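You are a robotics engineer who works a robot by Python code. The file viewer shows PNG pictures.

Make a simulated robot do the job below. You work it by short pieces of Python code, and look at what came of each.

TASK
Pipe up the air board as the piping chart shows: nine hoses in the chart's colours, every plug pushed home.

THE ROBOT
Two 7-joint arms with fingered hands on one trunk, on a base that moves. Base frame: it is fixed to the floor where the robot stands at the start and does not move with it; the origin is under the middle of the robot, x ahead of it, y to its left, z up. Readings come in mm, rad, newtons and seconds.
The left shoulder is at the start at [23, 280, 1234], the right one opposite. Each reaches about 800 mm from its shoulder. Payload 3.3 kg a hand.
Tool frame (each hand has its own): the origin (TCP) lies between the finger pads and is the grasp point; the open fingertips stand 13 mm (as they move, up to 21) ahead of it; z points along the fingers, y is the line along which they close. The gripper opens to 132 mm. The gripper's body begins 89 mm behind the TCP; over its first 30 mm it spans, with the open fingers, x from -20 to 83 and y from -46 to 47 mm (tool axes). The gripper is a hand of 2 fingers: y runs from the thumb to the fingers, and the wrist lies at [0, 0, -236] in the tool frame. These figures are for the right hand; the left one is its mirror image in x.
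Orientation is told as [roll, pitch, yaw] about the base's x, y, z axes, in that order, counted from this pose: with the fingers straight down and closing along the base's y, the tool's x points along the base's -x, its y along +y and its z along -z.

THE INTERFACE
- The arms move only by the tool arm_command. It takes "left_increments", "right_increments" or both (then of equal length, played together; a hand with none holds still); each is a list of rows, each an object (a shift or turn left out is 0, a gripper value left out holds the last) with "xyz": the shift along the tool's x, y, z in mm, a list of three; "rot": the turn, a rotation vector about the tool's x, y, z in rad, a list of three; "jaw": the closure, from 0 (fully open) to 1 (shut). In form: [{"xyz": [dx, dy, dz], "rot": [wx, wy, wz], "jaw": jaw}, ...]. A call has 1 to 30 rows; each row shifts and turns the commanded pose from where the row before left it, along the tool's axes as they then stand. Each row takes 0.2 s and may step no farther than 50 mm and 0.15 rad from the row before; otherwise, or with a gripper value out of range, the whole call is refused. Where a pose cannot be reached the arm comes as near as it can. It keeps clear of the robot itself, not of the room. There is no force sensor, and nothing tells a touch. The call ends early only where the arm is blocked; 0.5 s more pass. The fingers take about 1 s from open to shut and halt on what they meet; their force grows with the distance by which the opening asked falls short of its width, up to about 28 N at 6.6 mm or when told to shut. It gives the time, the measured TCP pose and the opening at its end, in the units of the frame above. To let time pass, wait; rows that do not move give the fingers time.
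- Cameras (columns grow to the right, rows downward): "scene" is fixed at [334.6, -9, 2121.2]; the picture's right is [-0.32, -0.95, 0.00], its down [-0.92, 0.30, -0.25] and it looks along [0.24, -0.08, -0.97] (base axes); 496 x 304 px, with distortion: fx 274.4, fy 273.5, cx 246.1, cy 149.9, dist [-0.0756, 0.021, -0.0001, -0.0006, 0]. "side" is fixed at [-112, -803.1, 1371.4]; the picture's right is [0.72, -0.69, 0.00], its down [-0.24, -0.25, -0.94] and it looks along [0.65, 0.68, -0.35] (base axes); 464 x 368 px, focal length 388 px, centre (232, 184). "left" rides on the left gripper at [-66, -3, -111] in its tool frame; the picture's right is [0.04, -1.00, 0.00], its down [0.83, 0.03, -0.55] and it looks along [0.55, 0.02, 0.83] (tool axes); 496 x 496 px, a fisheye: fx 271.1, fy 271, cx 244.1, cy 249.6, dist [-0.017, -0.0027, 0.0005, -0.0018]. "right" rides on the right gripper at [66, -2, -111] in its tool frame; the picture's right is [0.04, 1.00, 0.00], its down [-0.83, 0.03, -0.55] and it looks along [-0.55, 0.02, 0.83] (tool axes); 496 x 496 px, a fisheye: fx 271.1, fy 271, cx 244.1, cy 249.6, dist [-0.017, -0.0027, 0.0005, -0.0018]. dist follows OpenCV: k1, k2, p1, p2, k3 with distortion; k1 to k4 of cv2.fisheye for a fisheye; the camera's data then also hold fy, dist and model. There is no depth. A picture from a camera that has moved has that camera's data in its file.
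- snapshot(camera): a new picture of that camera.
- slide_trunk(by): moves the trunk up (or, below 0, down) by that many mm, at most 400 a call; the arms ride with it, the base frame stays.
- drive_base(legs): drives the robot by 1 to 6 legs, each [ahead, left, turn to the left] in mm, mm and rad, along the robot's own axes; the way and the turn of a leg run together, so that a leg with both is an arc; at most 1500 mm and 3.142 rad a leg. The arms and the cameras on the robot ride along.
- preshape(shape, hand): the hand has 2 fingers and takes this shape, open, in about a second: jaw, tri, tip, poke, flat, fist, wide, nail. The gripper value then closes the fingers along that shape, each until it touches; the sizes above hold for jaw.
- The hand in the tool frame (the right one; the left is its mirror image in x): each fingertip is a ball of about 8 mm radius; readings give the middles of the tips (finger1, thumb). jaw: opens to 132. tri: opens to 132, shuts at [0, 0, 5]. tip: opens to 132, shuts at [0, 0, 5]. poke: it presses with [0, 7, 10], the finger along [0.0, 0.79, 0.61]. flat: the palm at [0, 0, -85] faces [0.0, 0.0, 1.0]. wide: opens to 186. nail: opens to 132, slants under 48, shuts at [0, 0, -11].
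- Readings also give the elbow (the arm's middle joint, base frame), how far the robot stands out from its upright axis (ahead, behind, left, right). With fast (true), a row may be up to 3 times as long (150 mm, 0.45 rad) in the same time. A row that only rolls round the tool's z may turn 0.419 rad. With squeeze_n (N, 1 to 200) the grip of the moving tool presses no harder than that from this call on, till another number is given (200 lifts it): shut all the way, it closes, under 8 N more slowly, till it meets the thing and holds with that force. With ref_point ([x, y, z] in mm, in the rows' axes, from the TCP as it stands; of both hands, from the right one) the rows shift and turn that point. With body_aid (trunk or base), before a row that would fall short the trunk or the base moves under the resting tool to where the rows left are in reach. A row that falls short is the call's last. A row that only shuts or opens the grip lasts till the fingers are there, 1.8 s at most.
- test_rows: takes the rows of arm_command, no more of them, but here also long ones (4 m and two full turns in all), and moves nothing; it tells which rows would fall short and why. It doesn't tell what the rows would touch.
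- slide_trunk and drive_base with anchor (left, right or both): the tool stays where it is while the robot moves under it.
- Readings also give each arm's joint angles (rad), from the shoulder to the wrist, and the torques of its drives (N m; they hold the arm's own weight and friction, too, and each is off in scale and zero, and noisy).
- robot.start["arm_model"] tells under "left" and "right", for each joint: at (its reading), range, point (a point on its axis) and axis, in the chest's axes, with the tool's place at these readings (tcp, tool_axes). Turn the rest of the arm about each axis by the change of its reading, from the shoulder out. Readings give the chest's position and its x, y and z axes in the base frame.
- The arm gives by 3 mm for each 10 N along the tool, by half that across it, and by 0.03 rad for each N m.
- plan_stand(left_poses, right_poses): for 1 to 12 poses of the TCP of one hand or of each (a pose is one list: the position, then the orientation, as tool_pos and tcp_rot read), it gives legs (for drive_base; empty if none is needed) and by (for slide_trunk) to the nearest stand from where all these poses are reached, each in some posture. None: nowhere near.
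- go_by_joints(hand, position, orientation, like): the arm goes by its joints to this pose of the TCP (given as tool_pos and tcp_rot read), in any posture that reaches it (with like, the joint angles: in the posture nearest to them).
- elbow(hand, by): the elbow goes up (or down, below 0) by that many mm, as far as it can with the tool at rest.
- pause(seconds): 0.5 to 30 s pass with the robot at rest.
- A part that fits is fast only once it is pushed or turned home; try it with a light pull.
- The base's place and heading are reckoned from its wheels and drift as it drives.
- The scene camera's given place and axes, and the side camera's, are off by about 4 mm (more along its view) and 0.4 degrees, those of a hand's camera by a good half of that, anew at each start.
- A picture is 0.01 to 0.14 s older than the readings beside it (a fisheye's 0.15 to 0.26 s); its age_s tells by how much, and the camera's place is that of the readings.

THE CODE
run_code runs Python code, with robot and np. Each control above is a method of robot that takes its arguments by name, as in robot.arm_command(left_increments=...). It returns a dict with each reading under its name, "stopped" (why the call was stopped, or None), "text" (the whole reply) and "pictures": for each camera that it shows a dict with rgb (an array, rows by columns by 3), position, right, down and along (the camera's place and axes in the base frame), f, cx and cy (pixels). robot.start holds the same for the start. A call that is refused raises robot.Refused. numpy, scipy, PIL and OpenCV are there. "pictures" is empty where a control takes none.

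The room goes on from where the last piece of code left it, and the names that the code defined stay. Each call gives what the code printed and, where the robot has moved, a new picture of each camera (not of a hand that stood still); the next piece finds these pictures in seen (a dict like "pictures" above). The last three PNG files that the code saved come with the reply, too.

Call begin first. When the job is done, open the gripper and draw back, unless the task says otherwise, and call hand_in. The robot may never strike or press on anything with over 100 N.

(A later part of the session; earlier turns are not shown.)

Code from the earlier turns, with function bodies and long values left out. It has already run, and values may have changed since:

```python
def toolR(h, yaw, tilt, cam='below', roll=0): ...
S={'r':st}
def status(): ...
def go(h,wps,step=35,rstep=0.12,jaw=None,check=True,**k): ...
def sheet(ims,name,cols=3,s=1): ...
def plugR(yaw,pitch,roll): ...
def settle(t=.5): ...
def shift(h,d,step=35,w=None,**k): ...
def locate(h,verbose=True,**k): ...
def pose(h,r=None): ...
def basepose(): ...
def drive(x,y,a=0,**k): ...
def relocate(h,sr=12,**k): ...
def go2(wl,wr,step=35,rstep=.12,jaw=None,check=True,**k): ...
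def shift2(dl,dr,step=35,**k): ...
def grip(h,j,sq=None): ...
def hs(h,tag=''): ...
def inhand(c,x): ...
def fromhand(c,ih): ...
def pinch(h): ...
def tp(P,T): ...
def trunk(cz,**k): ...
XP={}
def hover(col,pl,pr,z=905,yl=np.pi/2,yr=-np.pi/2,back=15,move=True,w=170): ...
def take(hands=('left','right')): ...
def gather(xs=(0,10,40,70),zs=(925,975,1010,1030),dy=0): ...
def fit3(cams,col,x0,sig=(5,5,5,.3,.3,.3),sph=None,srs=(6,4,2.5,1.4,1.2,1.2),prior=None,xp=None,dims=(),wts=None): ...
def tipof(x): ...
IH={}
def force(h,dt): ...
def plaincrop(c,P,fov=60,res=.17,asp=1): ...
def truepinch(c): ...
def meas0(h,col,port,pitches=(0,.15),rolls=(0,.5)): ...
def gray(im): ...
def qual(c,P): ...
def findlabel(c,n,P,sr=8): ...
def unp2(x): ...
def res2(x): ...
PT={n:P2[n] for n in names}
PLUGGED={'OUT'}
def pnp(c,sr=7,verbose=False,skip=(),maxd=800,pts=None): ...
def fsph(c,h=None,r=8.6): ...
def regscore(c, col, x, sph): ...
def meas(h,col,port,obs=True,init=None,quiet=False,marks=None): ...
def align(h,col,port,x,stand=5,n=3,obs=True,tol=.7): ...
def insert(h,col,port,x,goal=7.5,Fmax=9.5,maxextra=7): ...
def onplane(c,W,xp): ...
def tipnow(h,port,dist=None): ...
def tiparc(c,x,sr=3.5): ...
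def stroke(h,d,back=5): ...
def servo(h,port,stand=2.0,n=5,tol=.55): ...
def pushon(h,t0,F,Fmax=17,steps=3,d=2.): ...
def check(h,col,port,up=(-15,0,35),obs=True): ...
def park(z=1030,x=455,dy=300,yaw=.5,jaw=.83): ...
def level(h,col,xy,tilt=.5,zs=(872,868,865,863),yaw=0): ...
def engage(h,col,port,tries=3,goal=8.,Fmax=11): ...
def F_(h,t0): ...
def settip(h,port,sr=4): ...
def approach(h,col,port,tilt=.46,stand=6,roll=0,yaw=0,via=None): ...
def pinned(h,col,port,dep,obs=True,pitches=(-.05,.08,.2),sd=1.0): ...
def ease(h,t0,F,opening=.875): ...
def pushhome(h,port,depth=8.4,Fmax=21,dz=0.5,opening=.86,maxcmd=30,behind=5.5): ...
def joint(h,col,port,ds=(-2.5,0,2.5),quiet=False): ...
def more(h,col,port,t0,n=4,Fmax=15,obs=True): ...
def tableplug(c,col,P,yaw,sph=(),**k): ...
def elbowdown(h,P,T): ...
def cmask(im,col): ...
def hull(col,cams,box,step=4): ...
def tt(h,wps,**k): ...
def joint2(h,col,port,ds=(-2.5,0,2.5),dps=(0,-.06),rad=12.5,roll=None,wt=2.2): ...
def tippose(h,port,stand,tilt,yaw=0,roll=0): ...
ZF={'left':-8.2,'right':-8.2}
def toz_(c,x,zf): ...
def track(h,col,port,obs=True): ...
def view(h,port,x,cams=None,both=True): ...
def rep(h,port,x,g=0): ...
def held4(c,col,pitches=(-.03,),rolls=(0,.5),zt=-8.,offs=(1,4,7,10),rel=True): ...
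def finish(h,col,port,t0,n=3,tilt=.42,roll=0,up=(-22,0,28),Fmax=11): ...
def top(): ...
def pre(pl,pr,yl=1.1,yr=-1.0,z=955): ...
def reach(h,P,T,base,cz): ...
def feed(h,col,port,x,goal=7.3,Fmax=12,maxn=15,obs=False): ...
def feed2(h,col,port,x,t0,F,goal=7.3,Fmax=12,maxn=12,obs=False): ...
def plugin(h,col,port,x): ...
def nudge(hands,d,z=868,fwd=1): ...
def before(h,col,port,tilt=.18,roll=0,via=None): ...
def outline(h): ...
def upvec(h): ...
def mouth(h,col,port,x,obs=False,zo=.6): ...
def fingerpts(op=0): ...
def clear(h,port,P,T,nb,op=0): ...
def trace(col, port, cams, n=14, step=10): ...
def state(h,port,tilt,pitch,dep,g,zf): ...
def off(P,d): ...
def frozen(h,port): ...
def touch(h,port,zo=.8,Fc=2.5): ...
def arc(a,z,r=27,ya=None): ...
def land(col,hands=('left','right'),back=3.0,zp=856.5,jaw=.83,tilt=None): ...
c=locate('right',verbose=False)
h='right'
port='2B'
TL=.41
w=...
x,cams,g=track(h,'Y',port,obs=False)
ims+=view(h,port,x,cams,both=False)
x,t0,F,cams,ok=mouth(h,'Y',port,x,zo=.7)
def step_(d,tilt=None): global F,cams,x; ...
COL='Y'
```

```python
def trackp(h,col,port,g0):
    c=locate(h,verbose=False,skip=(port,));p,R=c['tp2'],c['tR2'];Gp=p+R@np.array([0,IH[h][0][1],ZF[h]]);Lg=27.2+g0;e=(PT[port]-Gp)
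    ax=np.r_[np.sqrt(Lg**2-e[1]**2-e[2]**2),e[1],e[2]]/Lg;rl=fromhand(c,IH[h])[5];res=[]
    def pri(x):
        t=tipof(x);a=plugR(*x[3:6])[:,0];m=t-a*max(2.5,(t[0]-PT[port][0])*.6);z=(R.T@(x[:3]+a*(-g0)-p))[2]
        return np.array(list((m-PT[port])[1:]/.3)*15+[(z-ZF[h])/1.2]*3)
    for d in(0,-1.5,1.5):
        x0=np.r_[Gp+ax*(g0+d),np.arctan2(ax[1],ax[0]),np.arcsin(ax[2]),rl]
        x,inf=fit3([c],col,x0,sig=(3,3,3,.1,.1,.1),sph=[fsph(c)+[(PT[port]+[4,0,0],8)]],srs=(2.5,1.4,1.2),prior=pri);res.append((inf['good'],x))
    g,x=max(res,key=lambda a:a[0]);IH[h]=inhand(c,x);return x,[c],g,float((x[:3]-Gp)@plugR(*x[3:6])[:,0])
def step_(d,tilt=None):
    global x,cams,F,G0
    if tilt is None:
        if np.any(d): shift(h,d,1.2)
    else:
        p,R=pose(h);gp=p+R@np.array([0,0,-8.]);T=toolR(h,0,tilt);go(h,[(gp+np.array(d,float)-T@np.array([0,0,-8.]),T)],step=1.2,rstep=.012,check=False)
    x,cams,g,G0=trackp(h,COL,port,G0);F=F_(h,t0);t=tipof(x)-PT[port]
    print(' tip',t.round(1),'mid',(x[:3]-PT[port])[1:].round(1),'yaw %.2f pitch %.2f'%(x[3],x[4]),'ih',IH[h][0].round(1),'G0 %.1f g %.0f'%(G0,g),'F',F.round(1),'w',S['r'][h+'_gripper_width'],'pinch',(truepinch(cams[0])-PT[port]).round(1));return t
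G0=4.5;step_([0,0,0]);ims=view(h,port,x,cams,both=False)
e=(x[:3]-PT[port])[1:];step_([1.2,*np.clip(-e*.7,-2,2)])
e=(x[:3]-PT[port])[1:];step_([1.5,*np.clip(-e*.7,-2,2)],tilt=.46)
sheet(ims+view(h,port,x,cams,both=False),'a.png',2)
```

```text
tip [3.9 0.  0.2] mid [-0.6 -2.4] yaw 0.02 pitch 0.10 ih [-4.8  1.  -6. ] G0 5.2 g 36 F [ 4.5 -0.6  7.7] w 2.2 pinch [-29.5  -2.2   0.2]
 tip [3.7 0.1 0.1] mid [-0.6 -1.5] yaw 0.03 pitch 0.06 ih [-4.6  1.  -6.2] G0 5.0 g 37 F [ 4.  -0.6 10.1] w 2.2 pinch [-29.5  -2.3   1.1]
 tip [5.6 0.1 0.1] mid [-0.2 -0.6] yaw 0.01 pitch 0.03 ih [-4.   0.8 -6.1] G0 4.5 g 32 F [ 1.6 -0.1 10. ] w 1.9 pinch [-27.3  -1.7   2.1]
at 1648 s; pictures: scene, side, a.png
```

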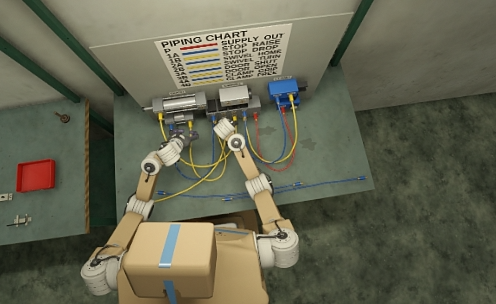

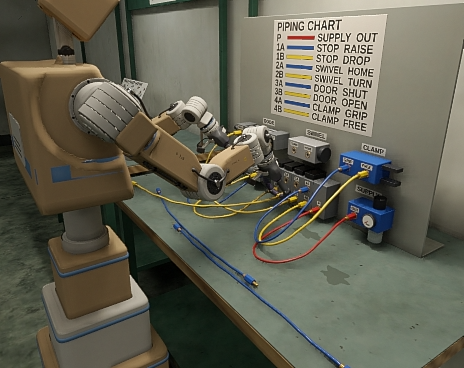

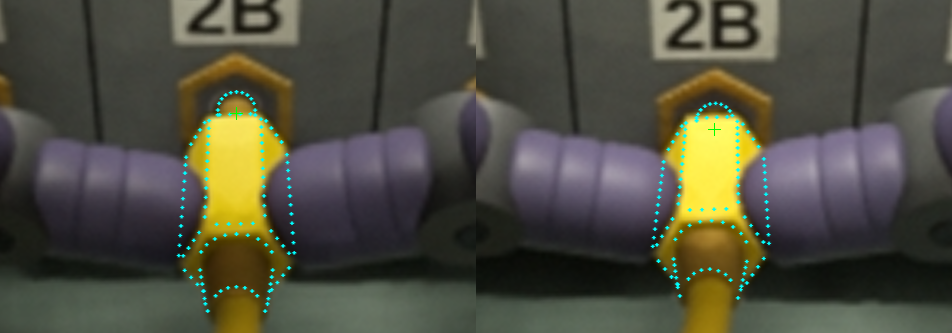

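```python
ZF[h]=-6.2
for tl in(.49,.52,.54,None,None):
    e=(x[:3]-PT[port])[1:];t=step_([2.2,*(np.clip(-e*.5,-.6,.6)*(np.abs(e)>.7))],tilt=tl)
    if t[0]>11.5 or F[0]>11.5: break
sheet(view(h,port,x,cams),'a.png',2)
```

```text
tip [9.  0.1 0.6] mid [-0.3 -2.3] yaw 0.02 pitch 0.11 ih [-5.5  0.9 -2.9] G0 6.3 g 28 F [ 6.6 -0.7  7.8] w 2.0 pinch [-26.7  -1.9   2.3]
 tip [7.4 0.  0.2] mid [-0.2 -0.9] yaw 0.01 pitch 0.04 ih [-3.8  1.  -5.5] G0 3.7 g 28 F [ 8.8 -0.7  7.2] w 2.0 pinch [-25.7  -1.8   2.1]
 tip [13.3 -0.   0.3] mid [ 0.1 -0.7] yaw -0.00 pitch 0.04 ih [-3.9  0.9 -2.5] G0 5.2 g 25 F [7.8 0.8 4.3] w 2.0 pinch [-21.7  -1.7   4.4]
at 1652 s; pictures: scene, right, side, a.png
```

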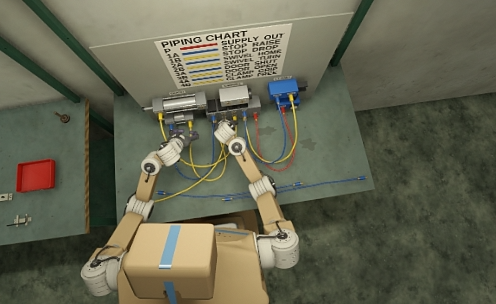

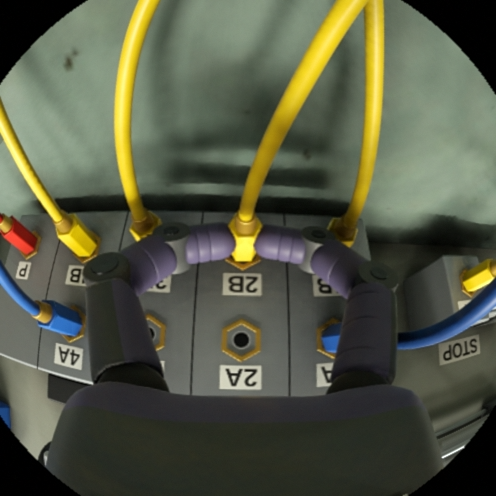

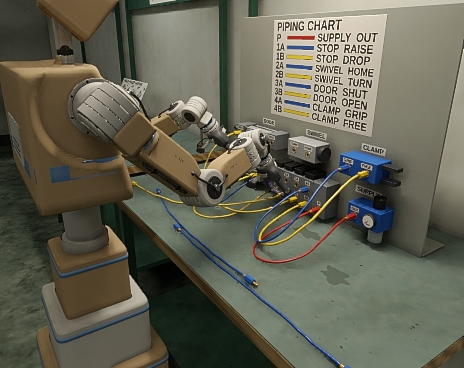

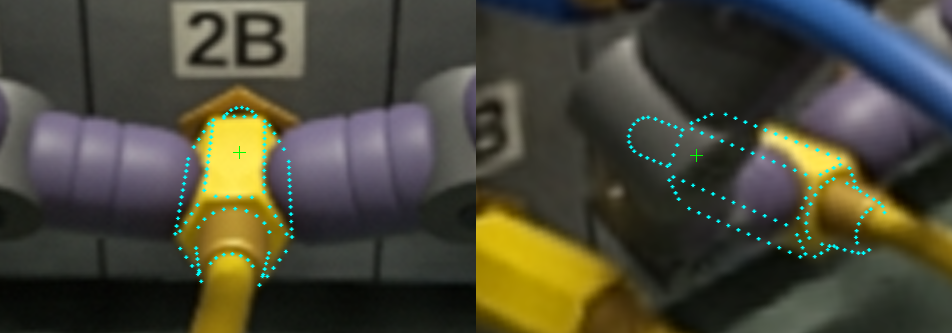

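```python
shift(h,[0,0,-1.5],2);ease(h,t0,F,opening=.89);PLUGGED.add(port);shift(h,[-11,0,0],4)
go(h,[tp(pinch(h),toolR(h,0,.6))],step=5,rstep=.04,check=False)
ims=pushhome(h,port,depth=11.5,opening=.88)
shift(h,[-15,-4,10],5);shift(h,[-8,-14,25],6)
ims+=check(h,'Y',port,up=(0,0,12));sheet(ims,'a.png',3);status()
```

```text
eased F [0.5 1.2 2.8]
at [-34.5   0.7   0.7] marks 5
 cmd 4 [-34.5  -3.   -1.6] F [8.4 0.5 2.9] w 2.1
 cmd 6.5 [-33.   -2.6  -2.1] F [8.5 0.3 1.7] w 2.1
 cmd 9.0 [-32.2  -2.5  -2.9] F [15.3  0.9  2.7] w 2.3
 cmd 10.5 [-32.1  -2.7  -3.2] F [17.6  0.3  3.8] w 3.1
 cmd 12.0 [-31.7  -3.2  -3.8] F [21.9  1.2  3.1] w 3.7
 eased F [7.2 2.  3.7]
2B depth 13.2 [-14.    0.7   0.3] [-0.02  0.02  0.13] good 117 [77, 86] alt [(114, np.float64(12.9)), (109, np.float64(11.9)), (107, np.float64(11.8))]
t 1674.6 base [214.425 227.538   0.004] chest [ 220.496  226.655 1235.4  ] out [567.0, 309.0, 339.0, 336.0]
left [758.3 244.4 975.7] z [ 0.625 -0.194 -0.756] y [-0.295 -0.955  0.001] w 22.4 q [ 0.73 -0.16 -0.47  1.52 -0.69 -1.5  -0.65] el [ 444.  446. 1036.]
right [771.3  61.7 927.6] z [ 0.565  0.008 -0.825] y [-0.012  1.     0.002] w 15.9 q [ 0.6  -0.   -0.32  1.61 -0.29 -1.58 -0.96] el [ 412.  -48. 1005.]
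at 1675 s; pictures: scene, right, side, a.png
```

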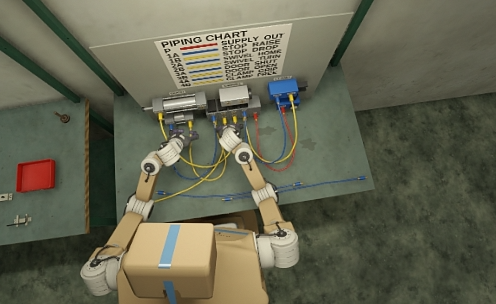

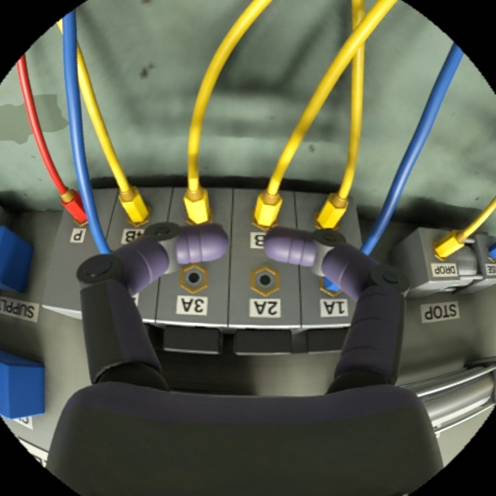

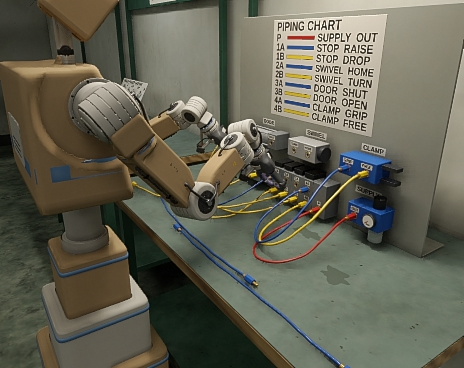

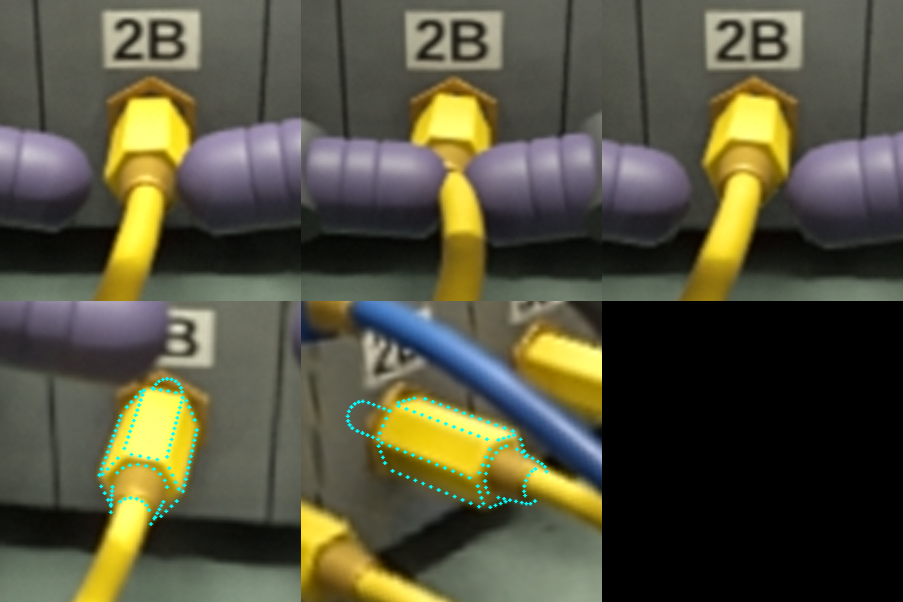

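```python
go2([tp((738,255,990),toolR('left',-.1,.7))],[tp((738,58,985),toolR('right',0,.65))],step=15,rstep=.06)
trunk(1400);go2([tp((700,450,1140),toolR('left',.3,.66))],[tp((690,-40,1140),toolR('right',-.2,.66))],step=25,rstep=.08)
drive(75,235,0);relocate('left',verbose=False);top()
TILT=.45;pre((480,530),None,yl=1.1,z=965);hover('Y',(472,535),None,yl=1.85,back=8);status()
```

```text
plug Y [472.64 523.88 859.1    1.62   0.02  -0.01] score 1.15 good 69
t 1688.4 base [ 72.922 232.582  -0.003] chest [  74.807  236.603 1397.7  ] out [497.0, 298.0, 368.0, 346.0]
left [473.8 528.8 895.9] z [-0.117  0.415 -0.902] y [0.961 0.276 0.003] w 22.4 q [ 0.51  0.11 -0.57  1.11  0.04 -1.79  0.66] el [ 256.  531. 1158.]
right [ 554.5  -32.4 1130. ] z [ 0.6   -0.116 -0.792] y [0.196 0.981 0.004] w 15.9 q [ 0.37  0.07 -0.1   2.09 -0.34 -1.83 -0.96] el [ 215.  -62. 1136.]
at 1688 s; pictures: scene, right, left, side, t.png, p.png
```

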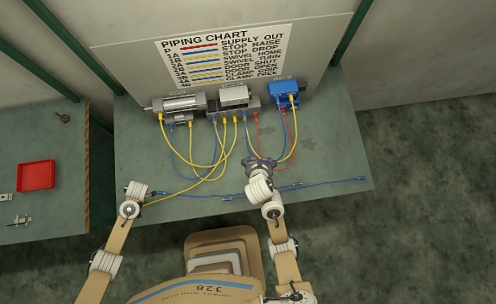

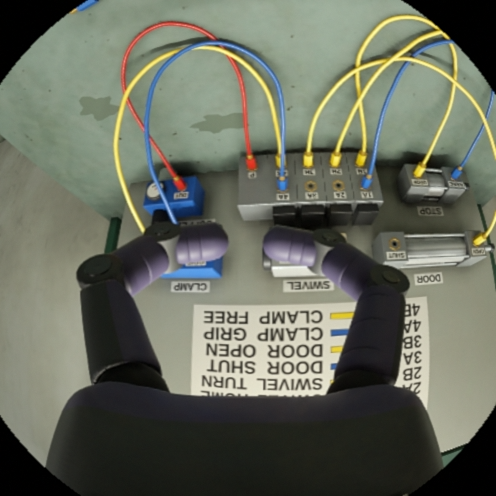

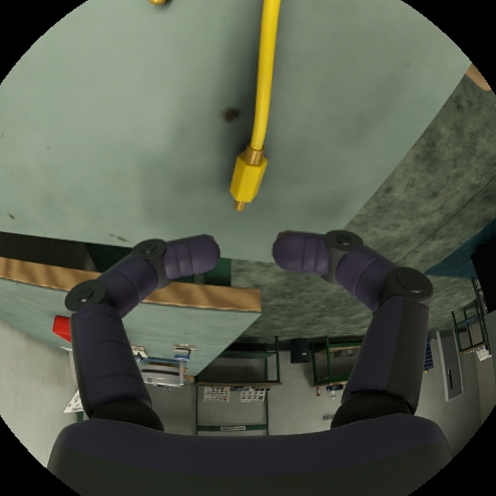

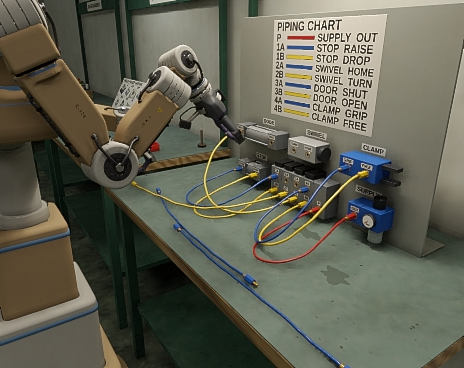

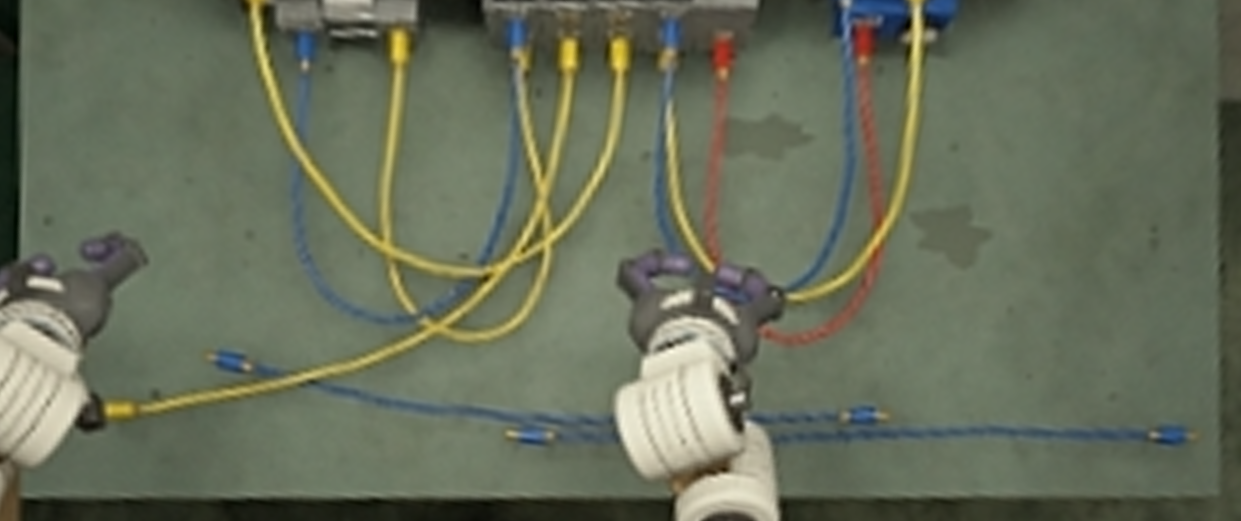

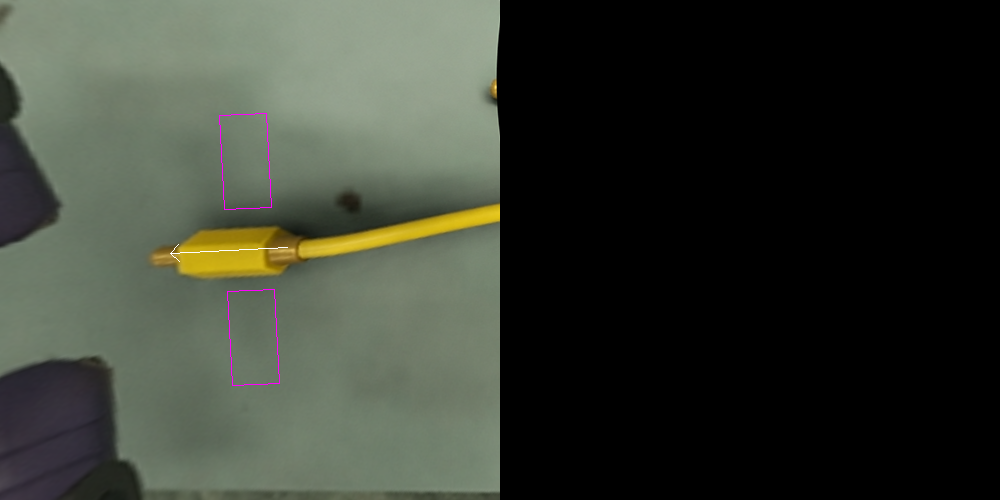

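```python
ims=land('Y',hands=('left',),back=2);ims+=take(('left',))
if S['r']['left_gripper_width']>6:
    T=toolR('left',.9,.5)
    go('left',[tp((490,515,930),toolR('left',1.4,.5)),tp((555,505,935),T)],step=12,rstep=.07)
    drive(190,basepose()[1],0);P=pinch('left');print(P)
    go('left',[tp((675,497,875),T)],step=10);go('left',[tp((675,497,862),T)],step=3,check=False);settle()
    grip('left',.83);shift('left',[0,0,45],10);hover('Y',(678,500),None,yl=.9,move=False);TURNEND=XP['left'].copy()
    go('left',[tp((680,490,1090),toolR('left',.4,.6))],step=25,rstep=.08)
    drive(110,108,0);relocate('left',verbose=False);trunk(1425);park(z=1120,x=470);top()
```

```text
left refit [-1.82 -1.43 -0.    0.01] good 60
left pinch [471.8 519.2 858.8] err [ 0.9 -1.3 -0.3]
landed [471.6 523.9 848.9] w 22.4 tips [[-0.6, 18.1, -11.2], [-0.2, -19.3, -12.2]] d 37.4
shut [472.5 524.6 848.7] w 14.1 tips [[0.6, 12.9, -12.4], [-0.1, -15.1, -12.8]] d 28.0
lifted [470.7 525.5 874.5] w 9.6 tips [[0.2, 12.0, -10.8], [-0.6, -14.4, -10.5]] d 26.4
[671.302 503.734 933.153]
plug Y [677.03 503.68 859.1    0.86   0.02  -0.  ] score 1.15 good 73
at 1717 s; pictures: scene, right, left, side, p.png, t.png
```

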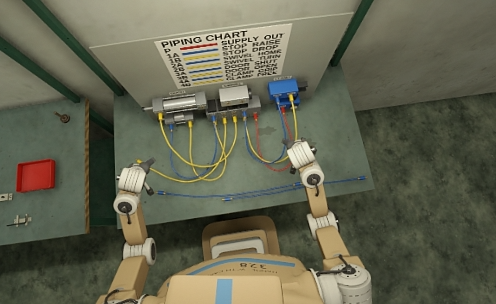

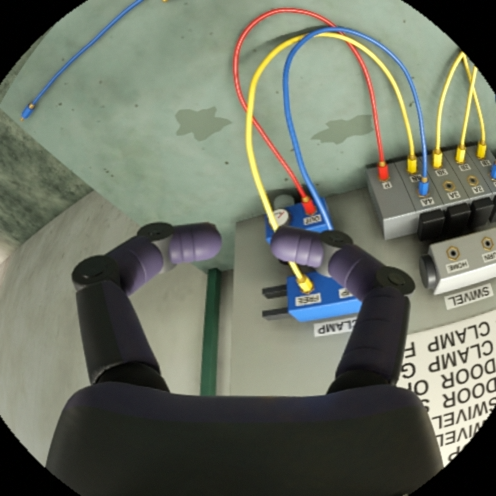

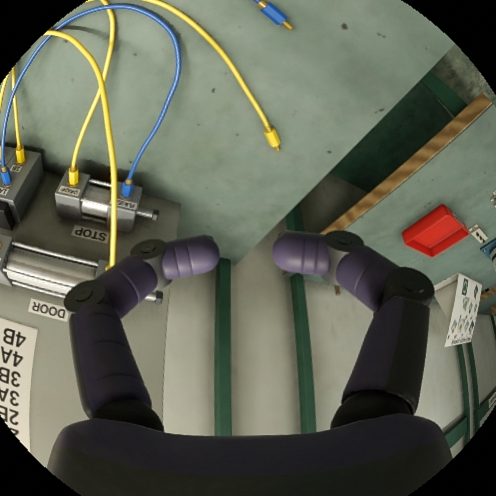

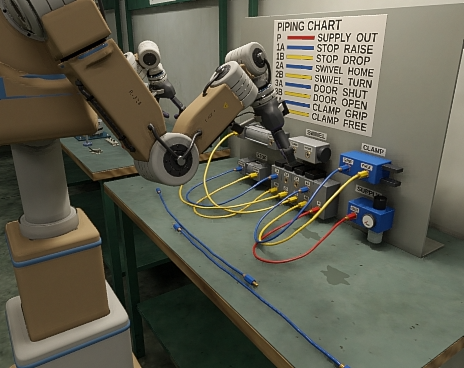

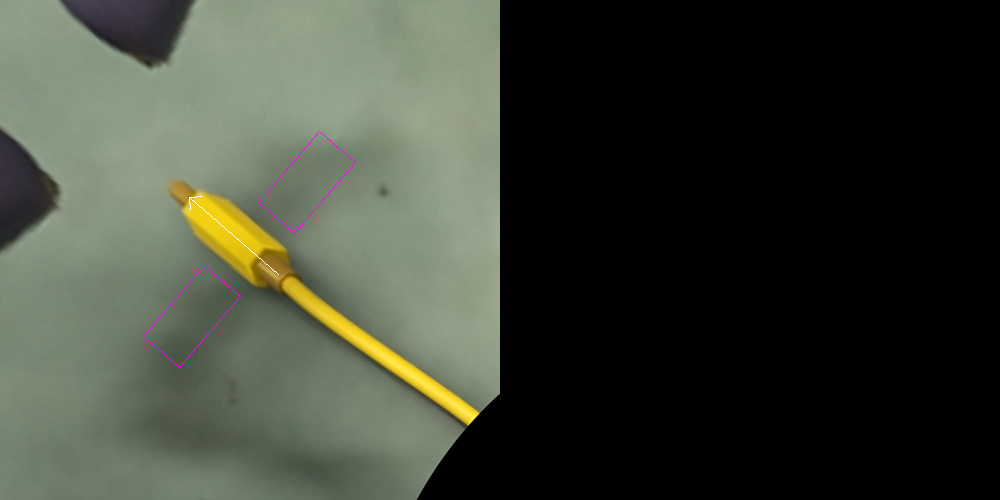

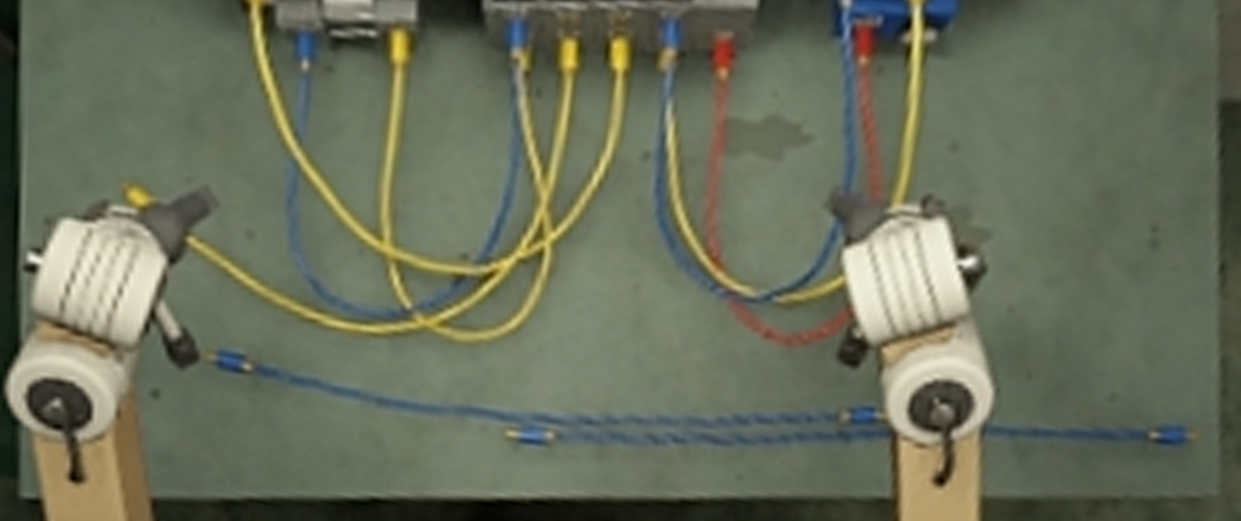

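```python
drive(95,106,0);TILT=.42;pre((520,420),(470,-208),z=965)
hover('B',(520,420),(464,-208),yl=1.35,back=8)
o=nudge(('right',),{'right':26})
hover('B',XP['left'][:2],o['right'][:2],yl=1.35,yr=-1.45,back=8)
```

```text
plug B [520.06 414.23 859.1    1.3    0.01  -0.26] score 1.00 good 56
plug B [ 467.2  -211.41  859.1    -1.53    0.     -0.27] score 0.99 good 56
plug B [518.81 412.94 859.1    1.3    0.    -0.27] score 0.99 good 53
plug B [ 491.96 -208.24  859.1    -1.36    0.      0.16] score 1.02 good 61
at 1729 s; pictures: scene, right, left, side, p.png
```

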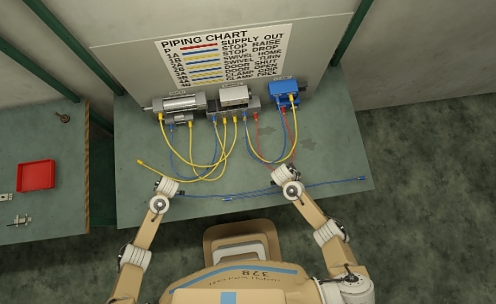

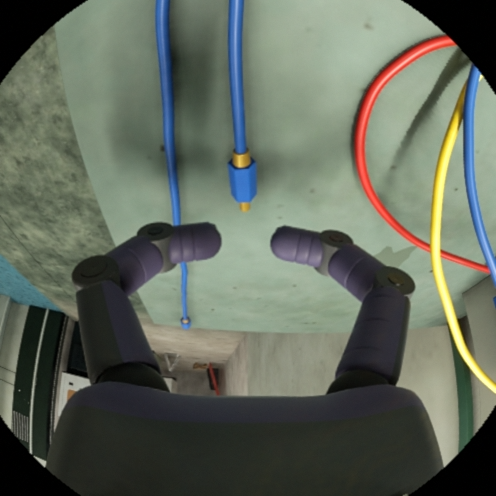

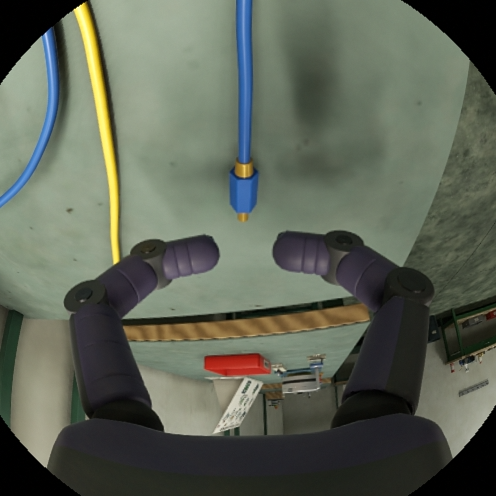

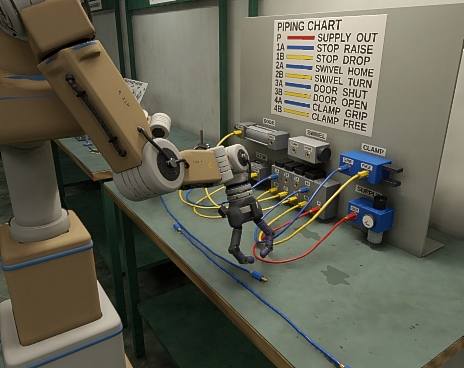

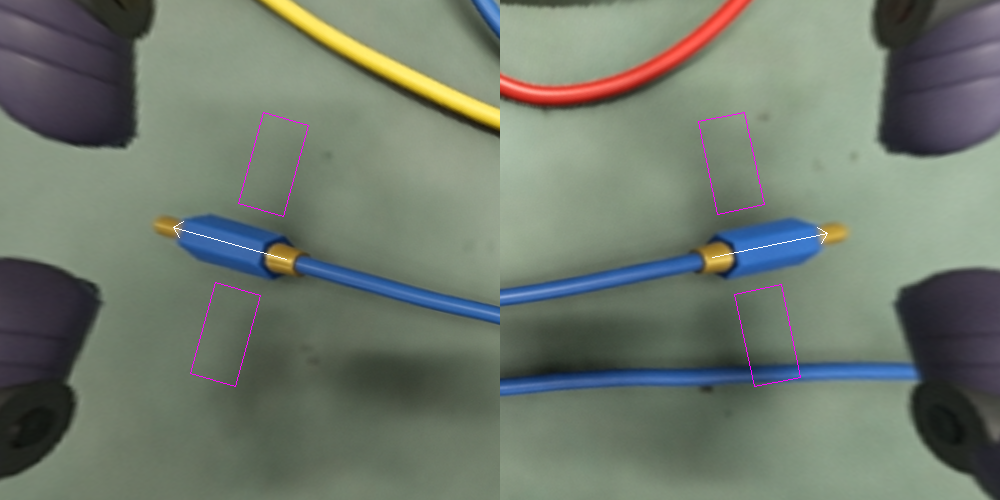

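```python
ims=land('B',back={'left':3.5,'right':6},zp=856);ims+=take();sheet(ims,'a.png',2,2)
if min(S['r']['left_gripper_width'],S['r']['right_gripper_width'])>6:
    go2([tp((505,408,920),toolR('left',1.45,TILT))],[tp((488,-200,920),toolR('right',-1.5,TILT))],step=10,rstep=.08,check=False)
    shift2([0,0,40],[0,0,40],15);TILT=.55
    gather(xs=(5,25,45,65),zs=(995,1045,1085,1105));trunk(1385,anchor='both');hs('left');hs('right')
    drive(basepose()[0],205,0);drive(216,205,0);relocate('left',verbose=False);status()
```

```text
left refit [0.23 1.26 0.   0.01] good 48
right refit [-0.89  0.48 -0.   -0.01] good 52
left pinch [519.5 409.7 858.9] err [ 1.4 -1.1 -0.2]
right pinch [ 489.2 -202.3  858.9] err [-0.6 -0.5 -0.2]
landed [520.7 414.  848.8] w 22.2 tips [[0.4, 17.6, -10.8], [-1.0, -18.8, -11.3]] d 36.4
landed [ 490.1 -206.7  848.8] w 23.0 tips [[-0.2, 19.5, -12.3], [-0.3, -18.6, -12.4]] d 38.1
shut [521.9 413.6 847.8] w 14.6 tips [[0.4, 13.1, -11.7], [-0.4, -15.9, -13.2]] d 29.0
shut [ 490.5 -207.1  848.4] w 12.9 tips [[0.3, 12.8, -11.5], [0.3, -14.9, -12.0]] d 27.7
lifted [518.8 413.5 874.4] w 8.6 tips [[0.3, 11.4, -10.6], [-0.2, -14.3, -11.6]] d 25.7
lifted [ 490.7 -208.3  873.4] w 8.7 tips [[-0.2, 11.5, -11.4], [0.0, -13.8, -11.4]] d 25.3
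 [ 568.2  295.5 1096.3] w 8.5 tips [[0.3, 11.4, -10.6], [-0.2, -14.3, -11.6]] d 25.7
 [ 567.5  -83.  1093.6] w 8.2 tips [[-0.2, 11.5, -11.4], [0.0, -13.8, -11.4]] d 25.3
t 1750.6 base [215.623 204.106   0.002] chest [ 219.3    202.973 1387.4  ] out [479.0, 299.0, 336.0, 335.0]
left [ 687.9  391.6 1094.8] z [ 0.523  0.007 -0.853] y [ 0.005 -1.    -0.005] w 8.5 q [ 0.38 -0.09 -0.17  2.   -0.43 -1.86 -1.  ] el [ 368.  451. 1127.]
right [ 688.9   13.6 1094.4] z [ 0.526 -0.003 -0.85 ] y [ 0.001  1.    -0.003] w 8.2 q [ 0.37 -0.05 -0.21  2.   -0.33 -1.84 -1.05] el [ 362.  -58. 1126.]
at 1751 s; pictures: scene, right, left, side, a.png
```

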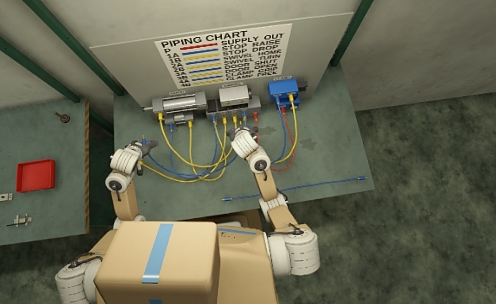

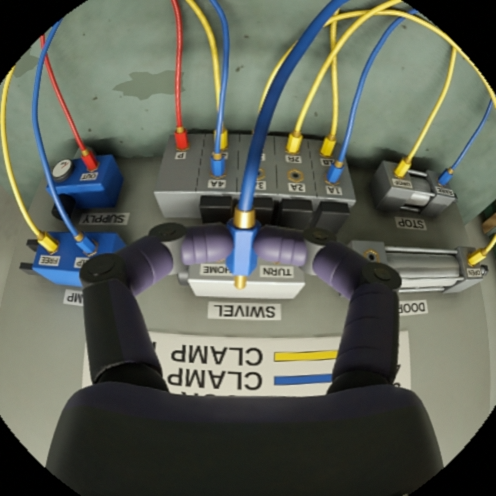

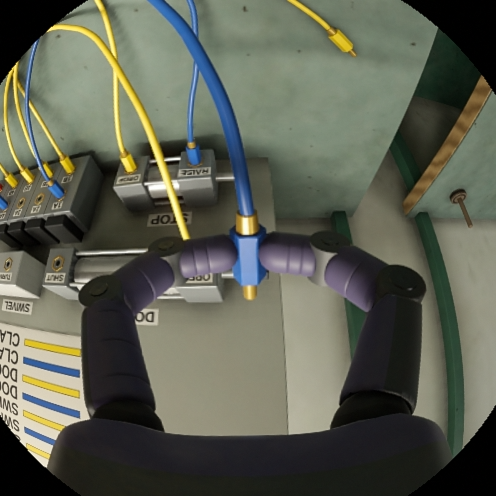

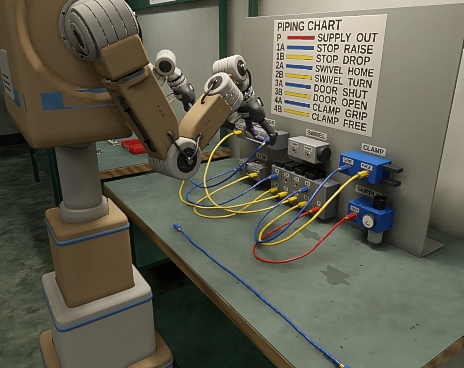

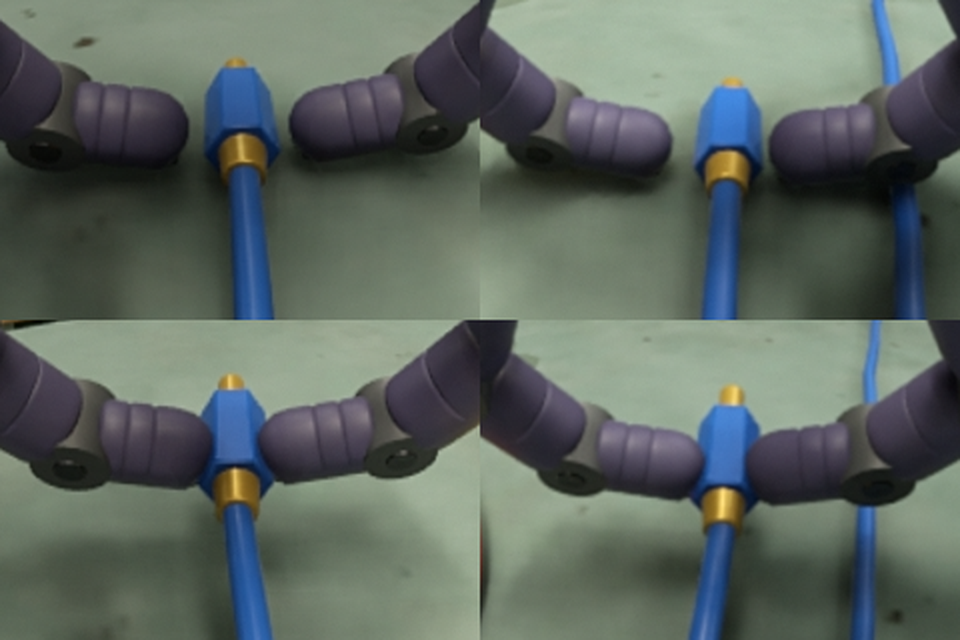

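```python
go2([tp((735,250,1115),toolR('left',-.1,.65))],[tp((755,35,1090),toolR('right',0,.52))],step=20,rstep=.08)
trunk(1330);go2([tp((752,240,1005),toolR('left',-.3,.7))],[tp((765,35,1005),toolR('right',0,.5))],step=15,rstep=.06)
c=locate('right',verbose=False);x=held4(c,'B',offs=(3,6),pitches=(0,-.15),rolls=(0,),zt=-8);x,ims=joint2('right','B','3A',ds=(-2,0,2),dps=(0,));sheet(ims,'b.png',2)
h='right';port='3A';COL='B';ZF[h]=float(np.clip(IH[h][0][2],-9.3,-7))
go('left',[tp((752,240,990),toolR('left',-.3,.72))],step=15);trunk(1255,anchor='both');settle()
x,cams=before(h,'B',port,tilt=.18,roll=-.15,via=[tp((765,33,965),toolR(h,0,.35,roll=-.15))]);sheet(view(h,port,x,cams),'a.png',2);status()
```

```text
right tilt 0.50 plug [ 768.6    34.1  1002.87   -0.      0.53    0.06] inhand [-5.9  0.4 -8. ] good 48 alt [(44, 0.53), (43, 0.52), (37, 0.52)] w 8.2
right tip-port [-31.8   4.2  77.3] yaw 0.02 pitch 0.52 roll 0.03 inhand [-5.2  0.4 -8.9] good 100 [84, 41] alt [(97, [0.0, 0.1, -0.0]), (60, [2.6, 0.1, -0.4])] marks 11 11
right tip [-22.3  -0.6   0.5] ypr [0.03 0.19 0.15] ih [-5.   0.2 -8.9] g 41 w 8.1
right tip [-8.8 -1.9 -0.9] ypr [0.03 0.2  0.19] ih [-4.9  0.2 -8.9] g 39 w 8.1
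t 1766.1 base [215.605 204.204   0.002] chest [ 222.949  203.057 1254.7  ] out [588.0, 299.0, 338.0, 339.0]
left [757.4 236.6 984.1] z [ 0.63  -0.193 -0.752] y [-0.293 -0.956  0.001] w 8.0 q [ 0.66 -0.12 -0.47  1.59 -0.62 -1.5  -0.72] el [ 434.  431. 1039.]
right [787.   27.7 924.5] z [ 0.177 -0.151 -0.973] y [ 0.     0.988 -0.153] w 8.1 q [ 1.   -0.13 -0.25  0.85 -0.4  -1.71 -0.94] el [ 484.  -39. 1118.]
at 1766 s; pictures: scene, right, left, side, b.png, a.png
```

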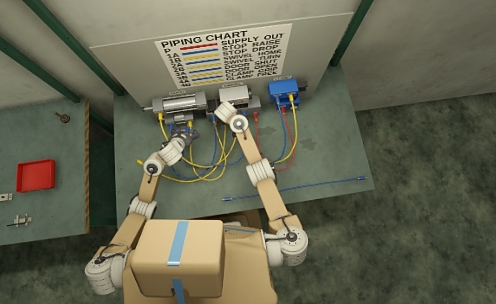

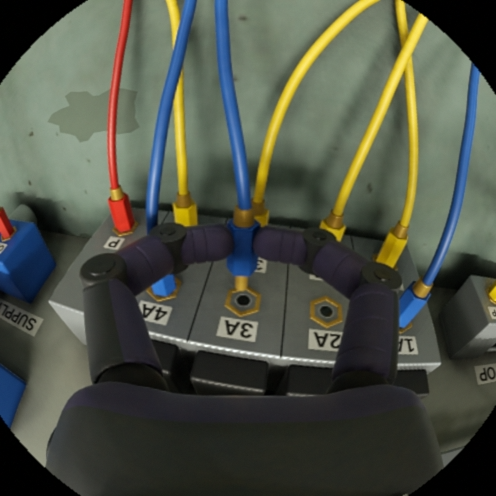

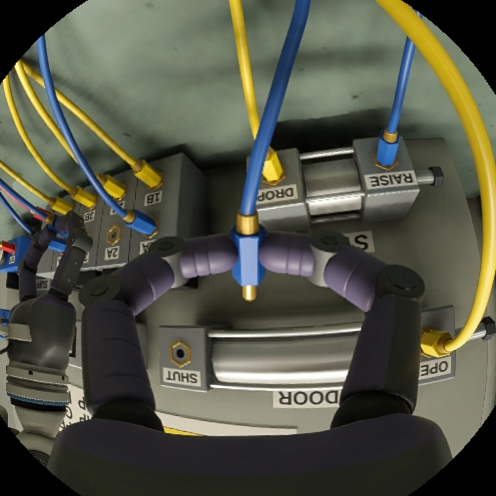

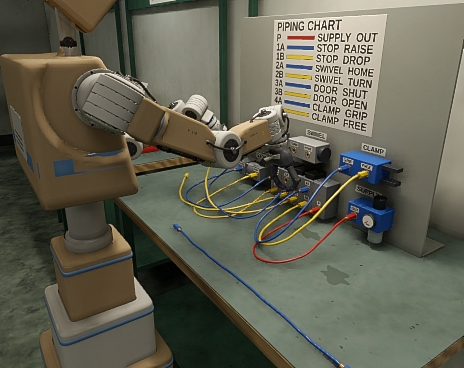

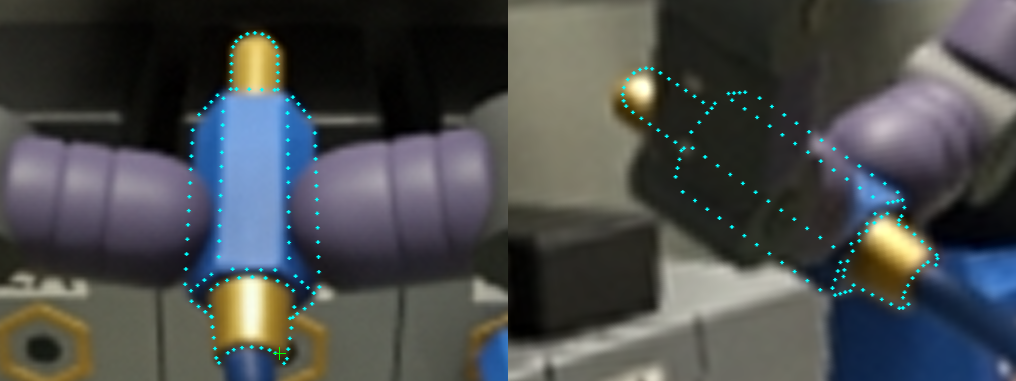

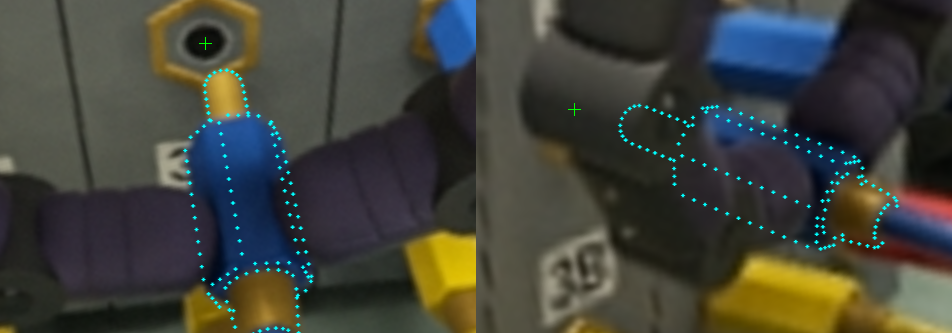

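```python
import inspect
status()
print(h,port,COL,x)
```

```text
t 1766.1 base [215.605 204.204   0.002] chest [ 222.949  203.057 1254.7  ] out [588.0, 299.0, 338.0, 339.0]
left [757.4 236.6 984.1] z [ 0.63  -0.193 -0.752] y [-0.293 -0.956  0.001] w 8.0 q [ 0.66 -0.12 -0.47  1.59 -0.62 -1.5  -0.72] el [ 434.  431. 1039.]
right [787.   27.7 924.5] z [ 0.177 -0.151 -0.973] y [ 0.     0.988 -0.153] w 8.1 q [ 1.   -0.13 -0.25  0.85 -0.4  -1.71 -0.94] el [ 484.  -39. 1118.]
right 3A B [787.576  27.788 933.464   0.026   0.2     0.187]
at 1766 s; pictures: none, as the robot has not moved
```

```python
x,t0,F=plugin('right','B','3A',x)
```

```text
tip [-2.7  0.2  2.4] mid [-0.8 -3.4] yaw 0.04 pitch 0.22 ih [-5.1  0.1 -8.9] g 37 F [0. 0. 0.] w 8.1 q4 0.79
 tip [-2.7 -0.5  0.4] mid [-1.5 -5.3] yaw 0.04 pitch 0.21 ih [-5.1  0.2 -8.9] g 33 F [0. 0. 0.] w 8.1 q4 0.79
 tip [-0.1 -0.2  0.7] mid [-1.1 -5. ] yaw 0.03 pitch 0.21 ih [-5.1  0.1 -8.9] g 35 F [ 0.3 -0.6 -0. ] w 8.1 q4 0.76
 tip [ 2.  -0.1  1.3] mid [-0.9 -4.7] yaw 0.03 pitch 0.22 ih [-5.1  0.1 -8.9] g 33 F [ 1.1 -0.5 -0.7] w 8.2 q4 0.73
 tip [2.7 0.1 1.3] mid [-1.  -5.3] yaw 0.04 pitch 0.25 ih [-5.3  0.4 -8.9] g 32 F [ 4.1 -0.6  0.1] w 7.7 q4 0.71
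 in the mouth
 tip [2.9 0.1 1.5] mid [-0.9 -4.1] yaw 0.04 pitch 0.20 ih [-5.1  0.5 -8.9] g 32 F [ 3.7 -0.9  2.6] w 7.4 q4 0.71
 tip [3.3 0.1 0.9] mid [-0.5 -3.2] yaw 0.02 pitch 0.15 ih [-4.7  0.6 -8.9] g 36 F [2.8 0.7 4.4] w 6.7 q4 0.70
 tip [5.8 0.2 1.1] mid [-0.2 -1.2] yaw 0.01 pitch 0.09 ih [-4.4  0.6 -8.9] g 26 F [2.4 0.6 5.6] w 6.8 q4 0.67
 tip [ 6.3 -0.1  1. ] mid [-0.3 -0.9] yaw 0.01 pitch 0.07 ih [-4.3  0.4 -8.9] g 31 F [5.2 0.3 5.9] w 6.8 q4 0.65
 tip [7.3 0.1 1. ] mid [-0.3 -0.5] yaw 0.01 pitch 0.05 ih [-4.   0.5 -8.9] g 32 F [ 8.1 -0.4  5.4] w 6.8 q4 0.62
at 1781 s; pictures: scene, right, side, a.png
```

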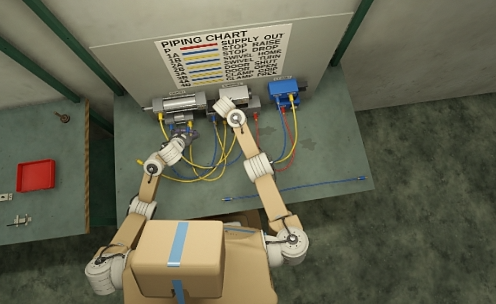

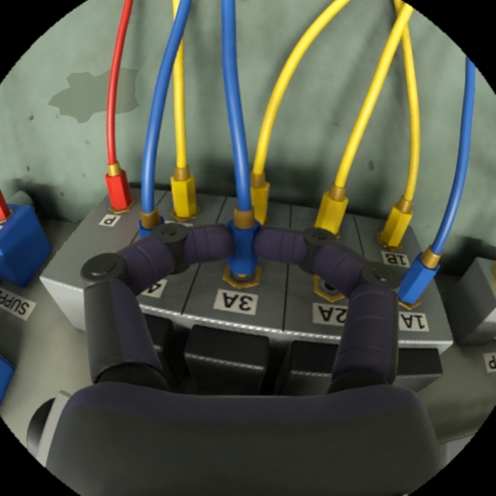

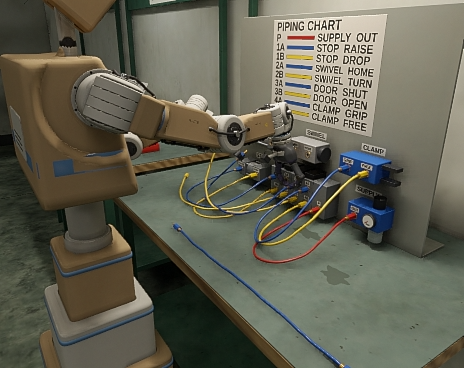

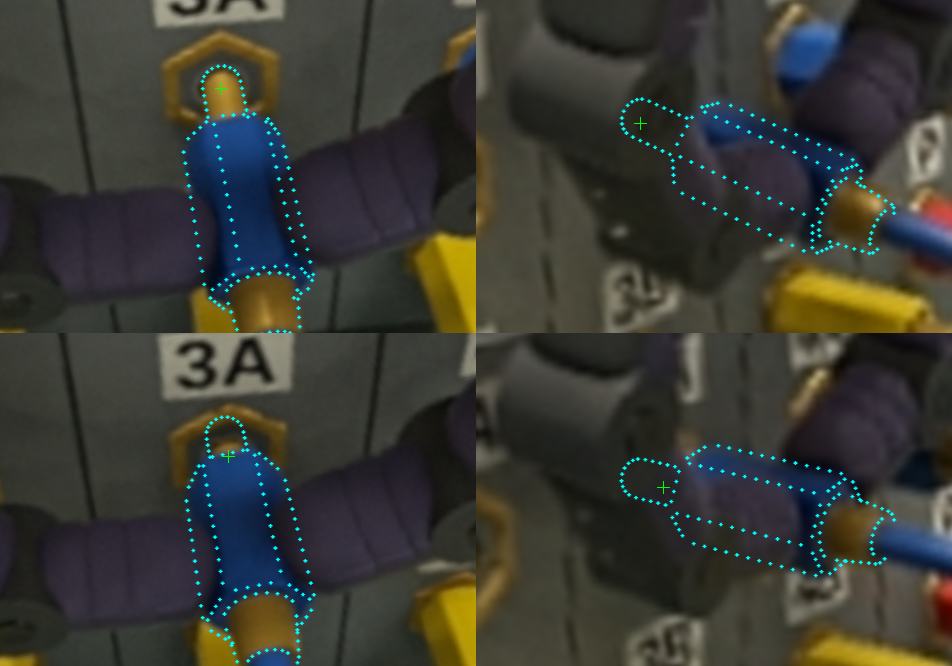

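```python
ims=finish('right','B','3A',t0,n=2,roll=-.15,up=(-25,0,35)); sheet(ims,'a.png',3)
```

```text
tip [8.4 0.2 1. ] mid [-0.1 -0.3] ih [-3.9  0.6 -8.9] g 31 F [10.3 -0.7  4.8] w 6.8
 tip [12.   0.3  1.9] mid [-0.2  0.2] ih [-4.1  0.5 -8.9] g 32 F [ 7.5 -0.9  5.2] w 6.8
 eased F [ 2.6 -0.8  6.8]
3A depth 16.5 [-10.6  -0.4  -1.9] [ 0.02  0.08 -0.18] good 54 [88] alt [(54, np.float64(16.2)), (54, np.float64(16.6)), (52, np.float64(16.3))]
at [-34.9   0.6   0.4] marks 5
 cmd 4 [-33.9  -0.3   0.2] F [ 7.3  0.5 -0.2] w 0.0
 cmd 6.5 [-33.1  -0.9  -0.1] F [12.7  0.5 -1. ] w 0.0
 cmd 9.0 [-33.   -1.1  -0.4] F [16.9  1.  -1.9] w 0.0
 cmd 10.5 [-32.8  -2.   -0.1] F [21.5  1.3  0. ] w 0.0
 eased F [ 5.2  2.4 -0.3]
3A depth 13.2 [-14.   -0.    0.8] [0.02 0.02 0.75] good 113 [70, 86] alt [(111, np.float64(13.2)), (93, np.float64(13.0)), (92, np.float64(13.0))]
at 1808 s; pictures: scene, right, side, a.png
```

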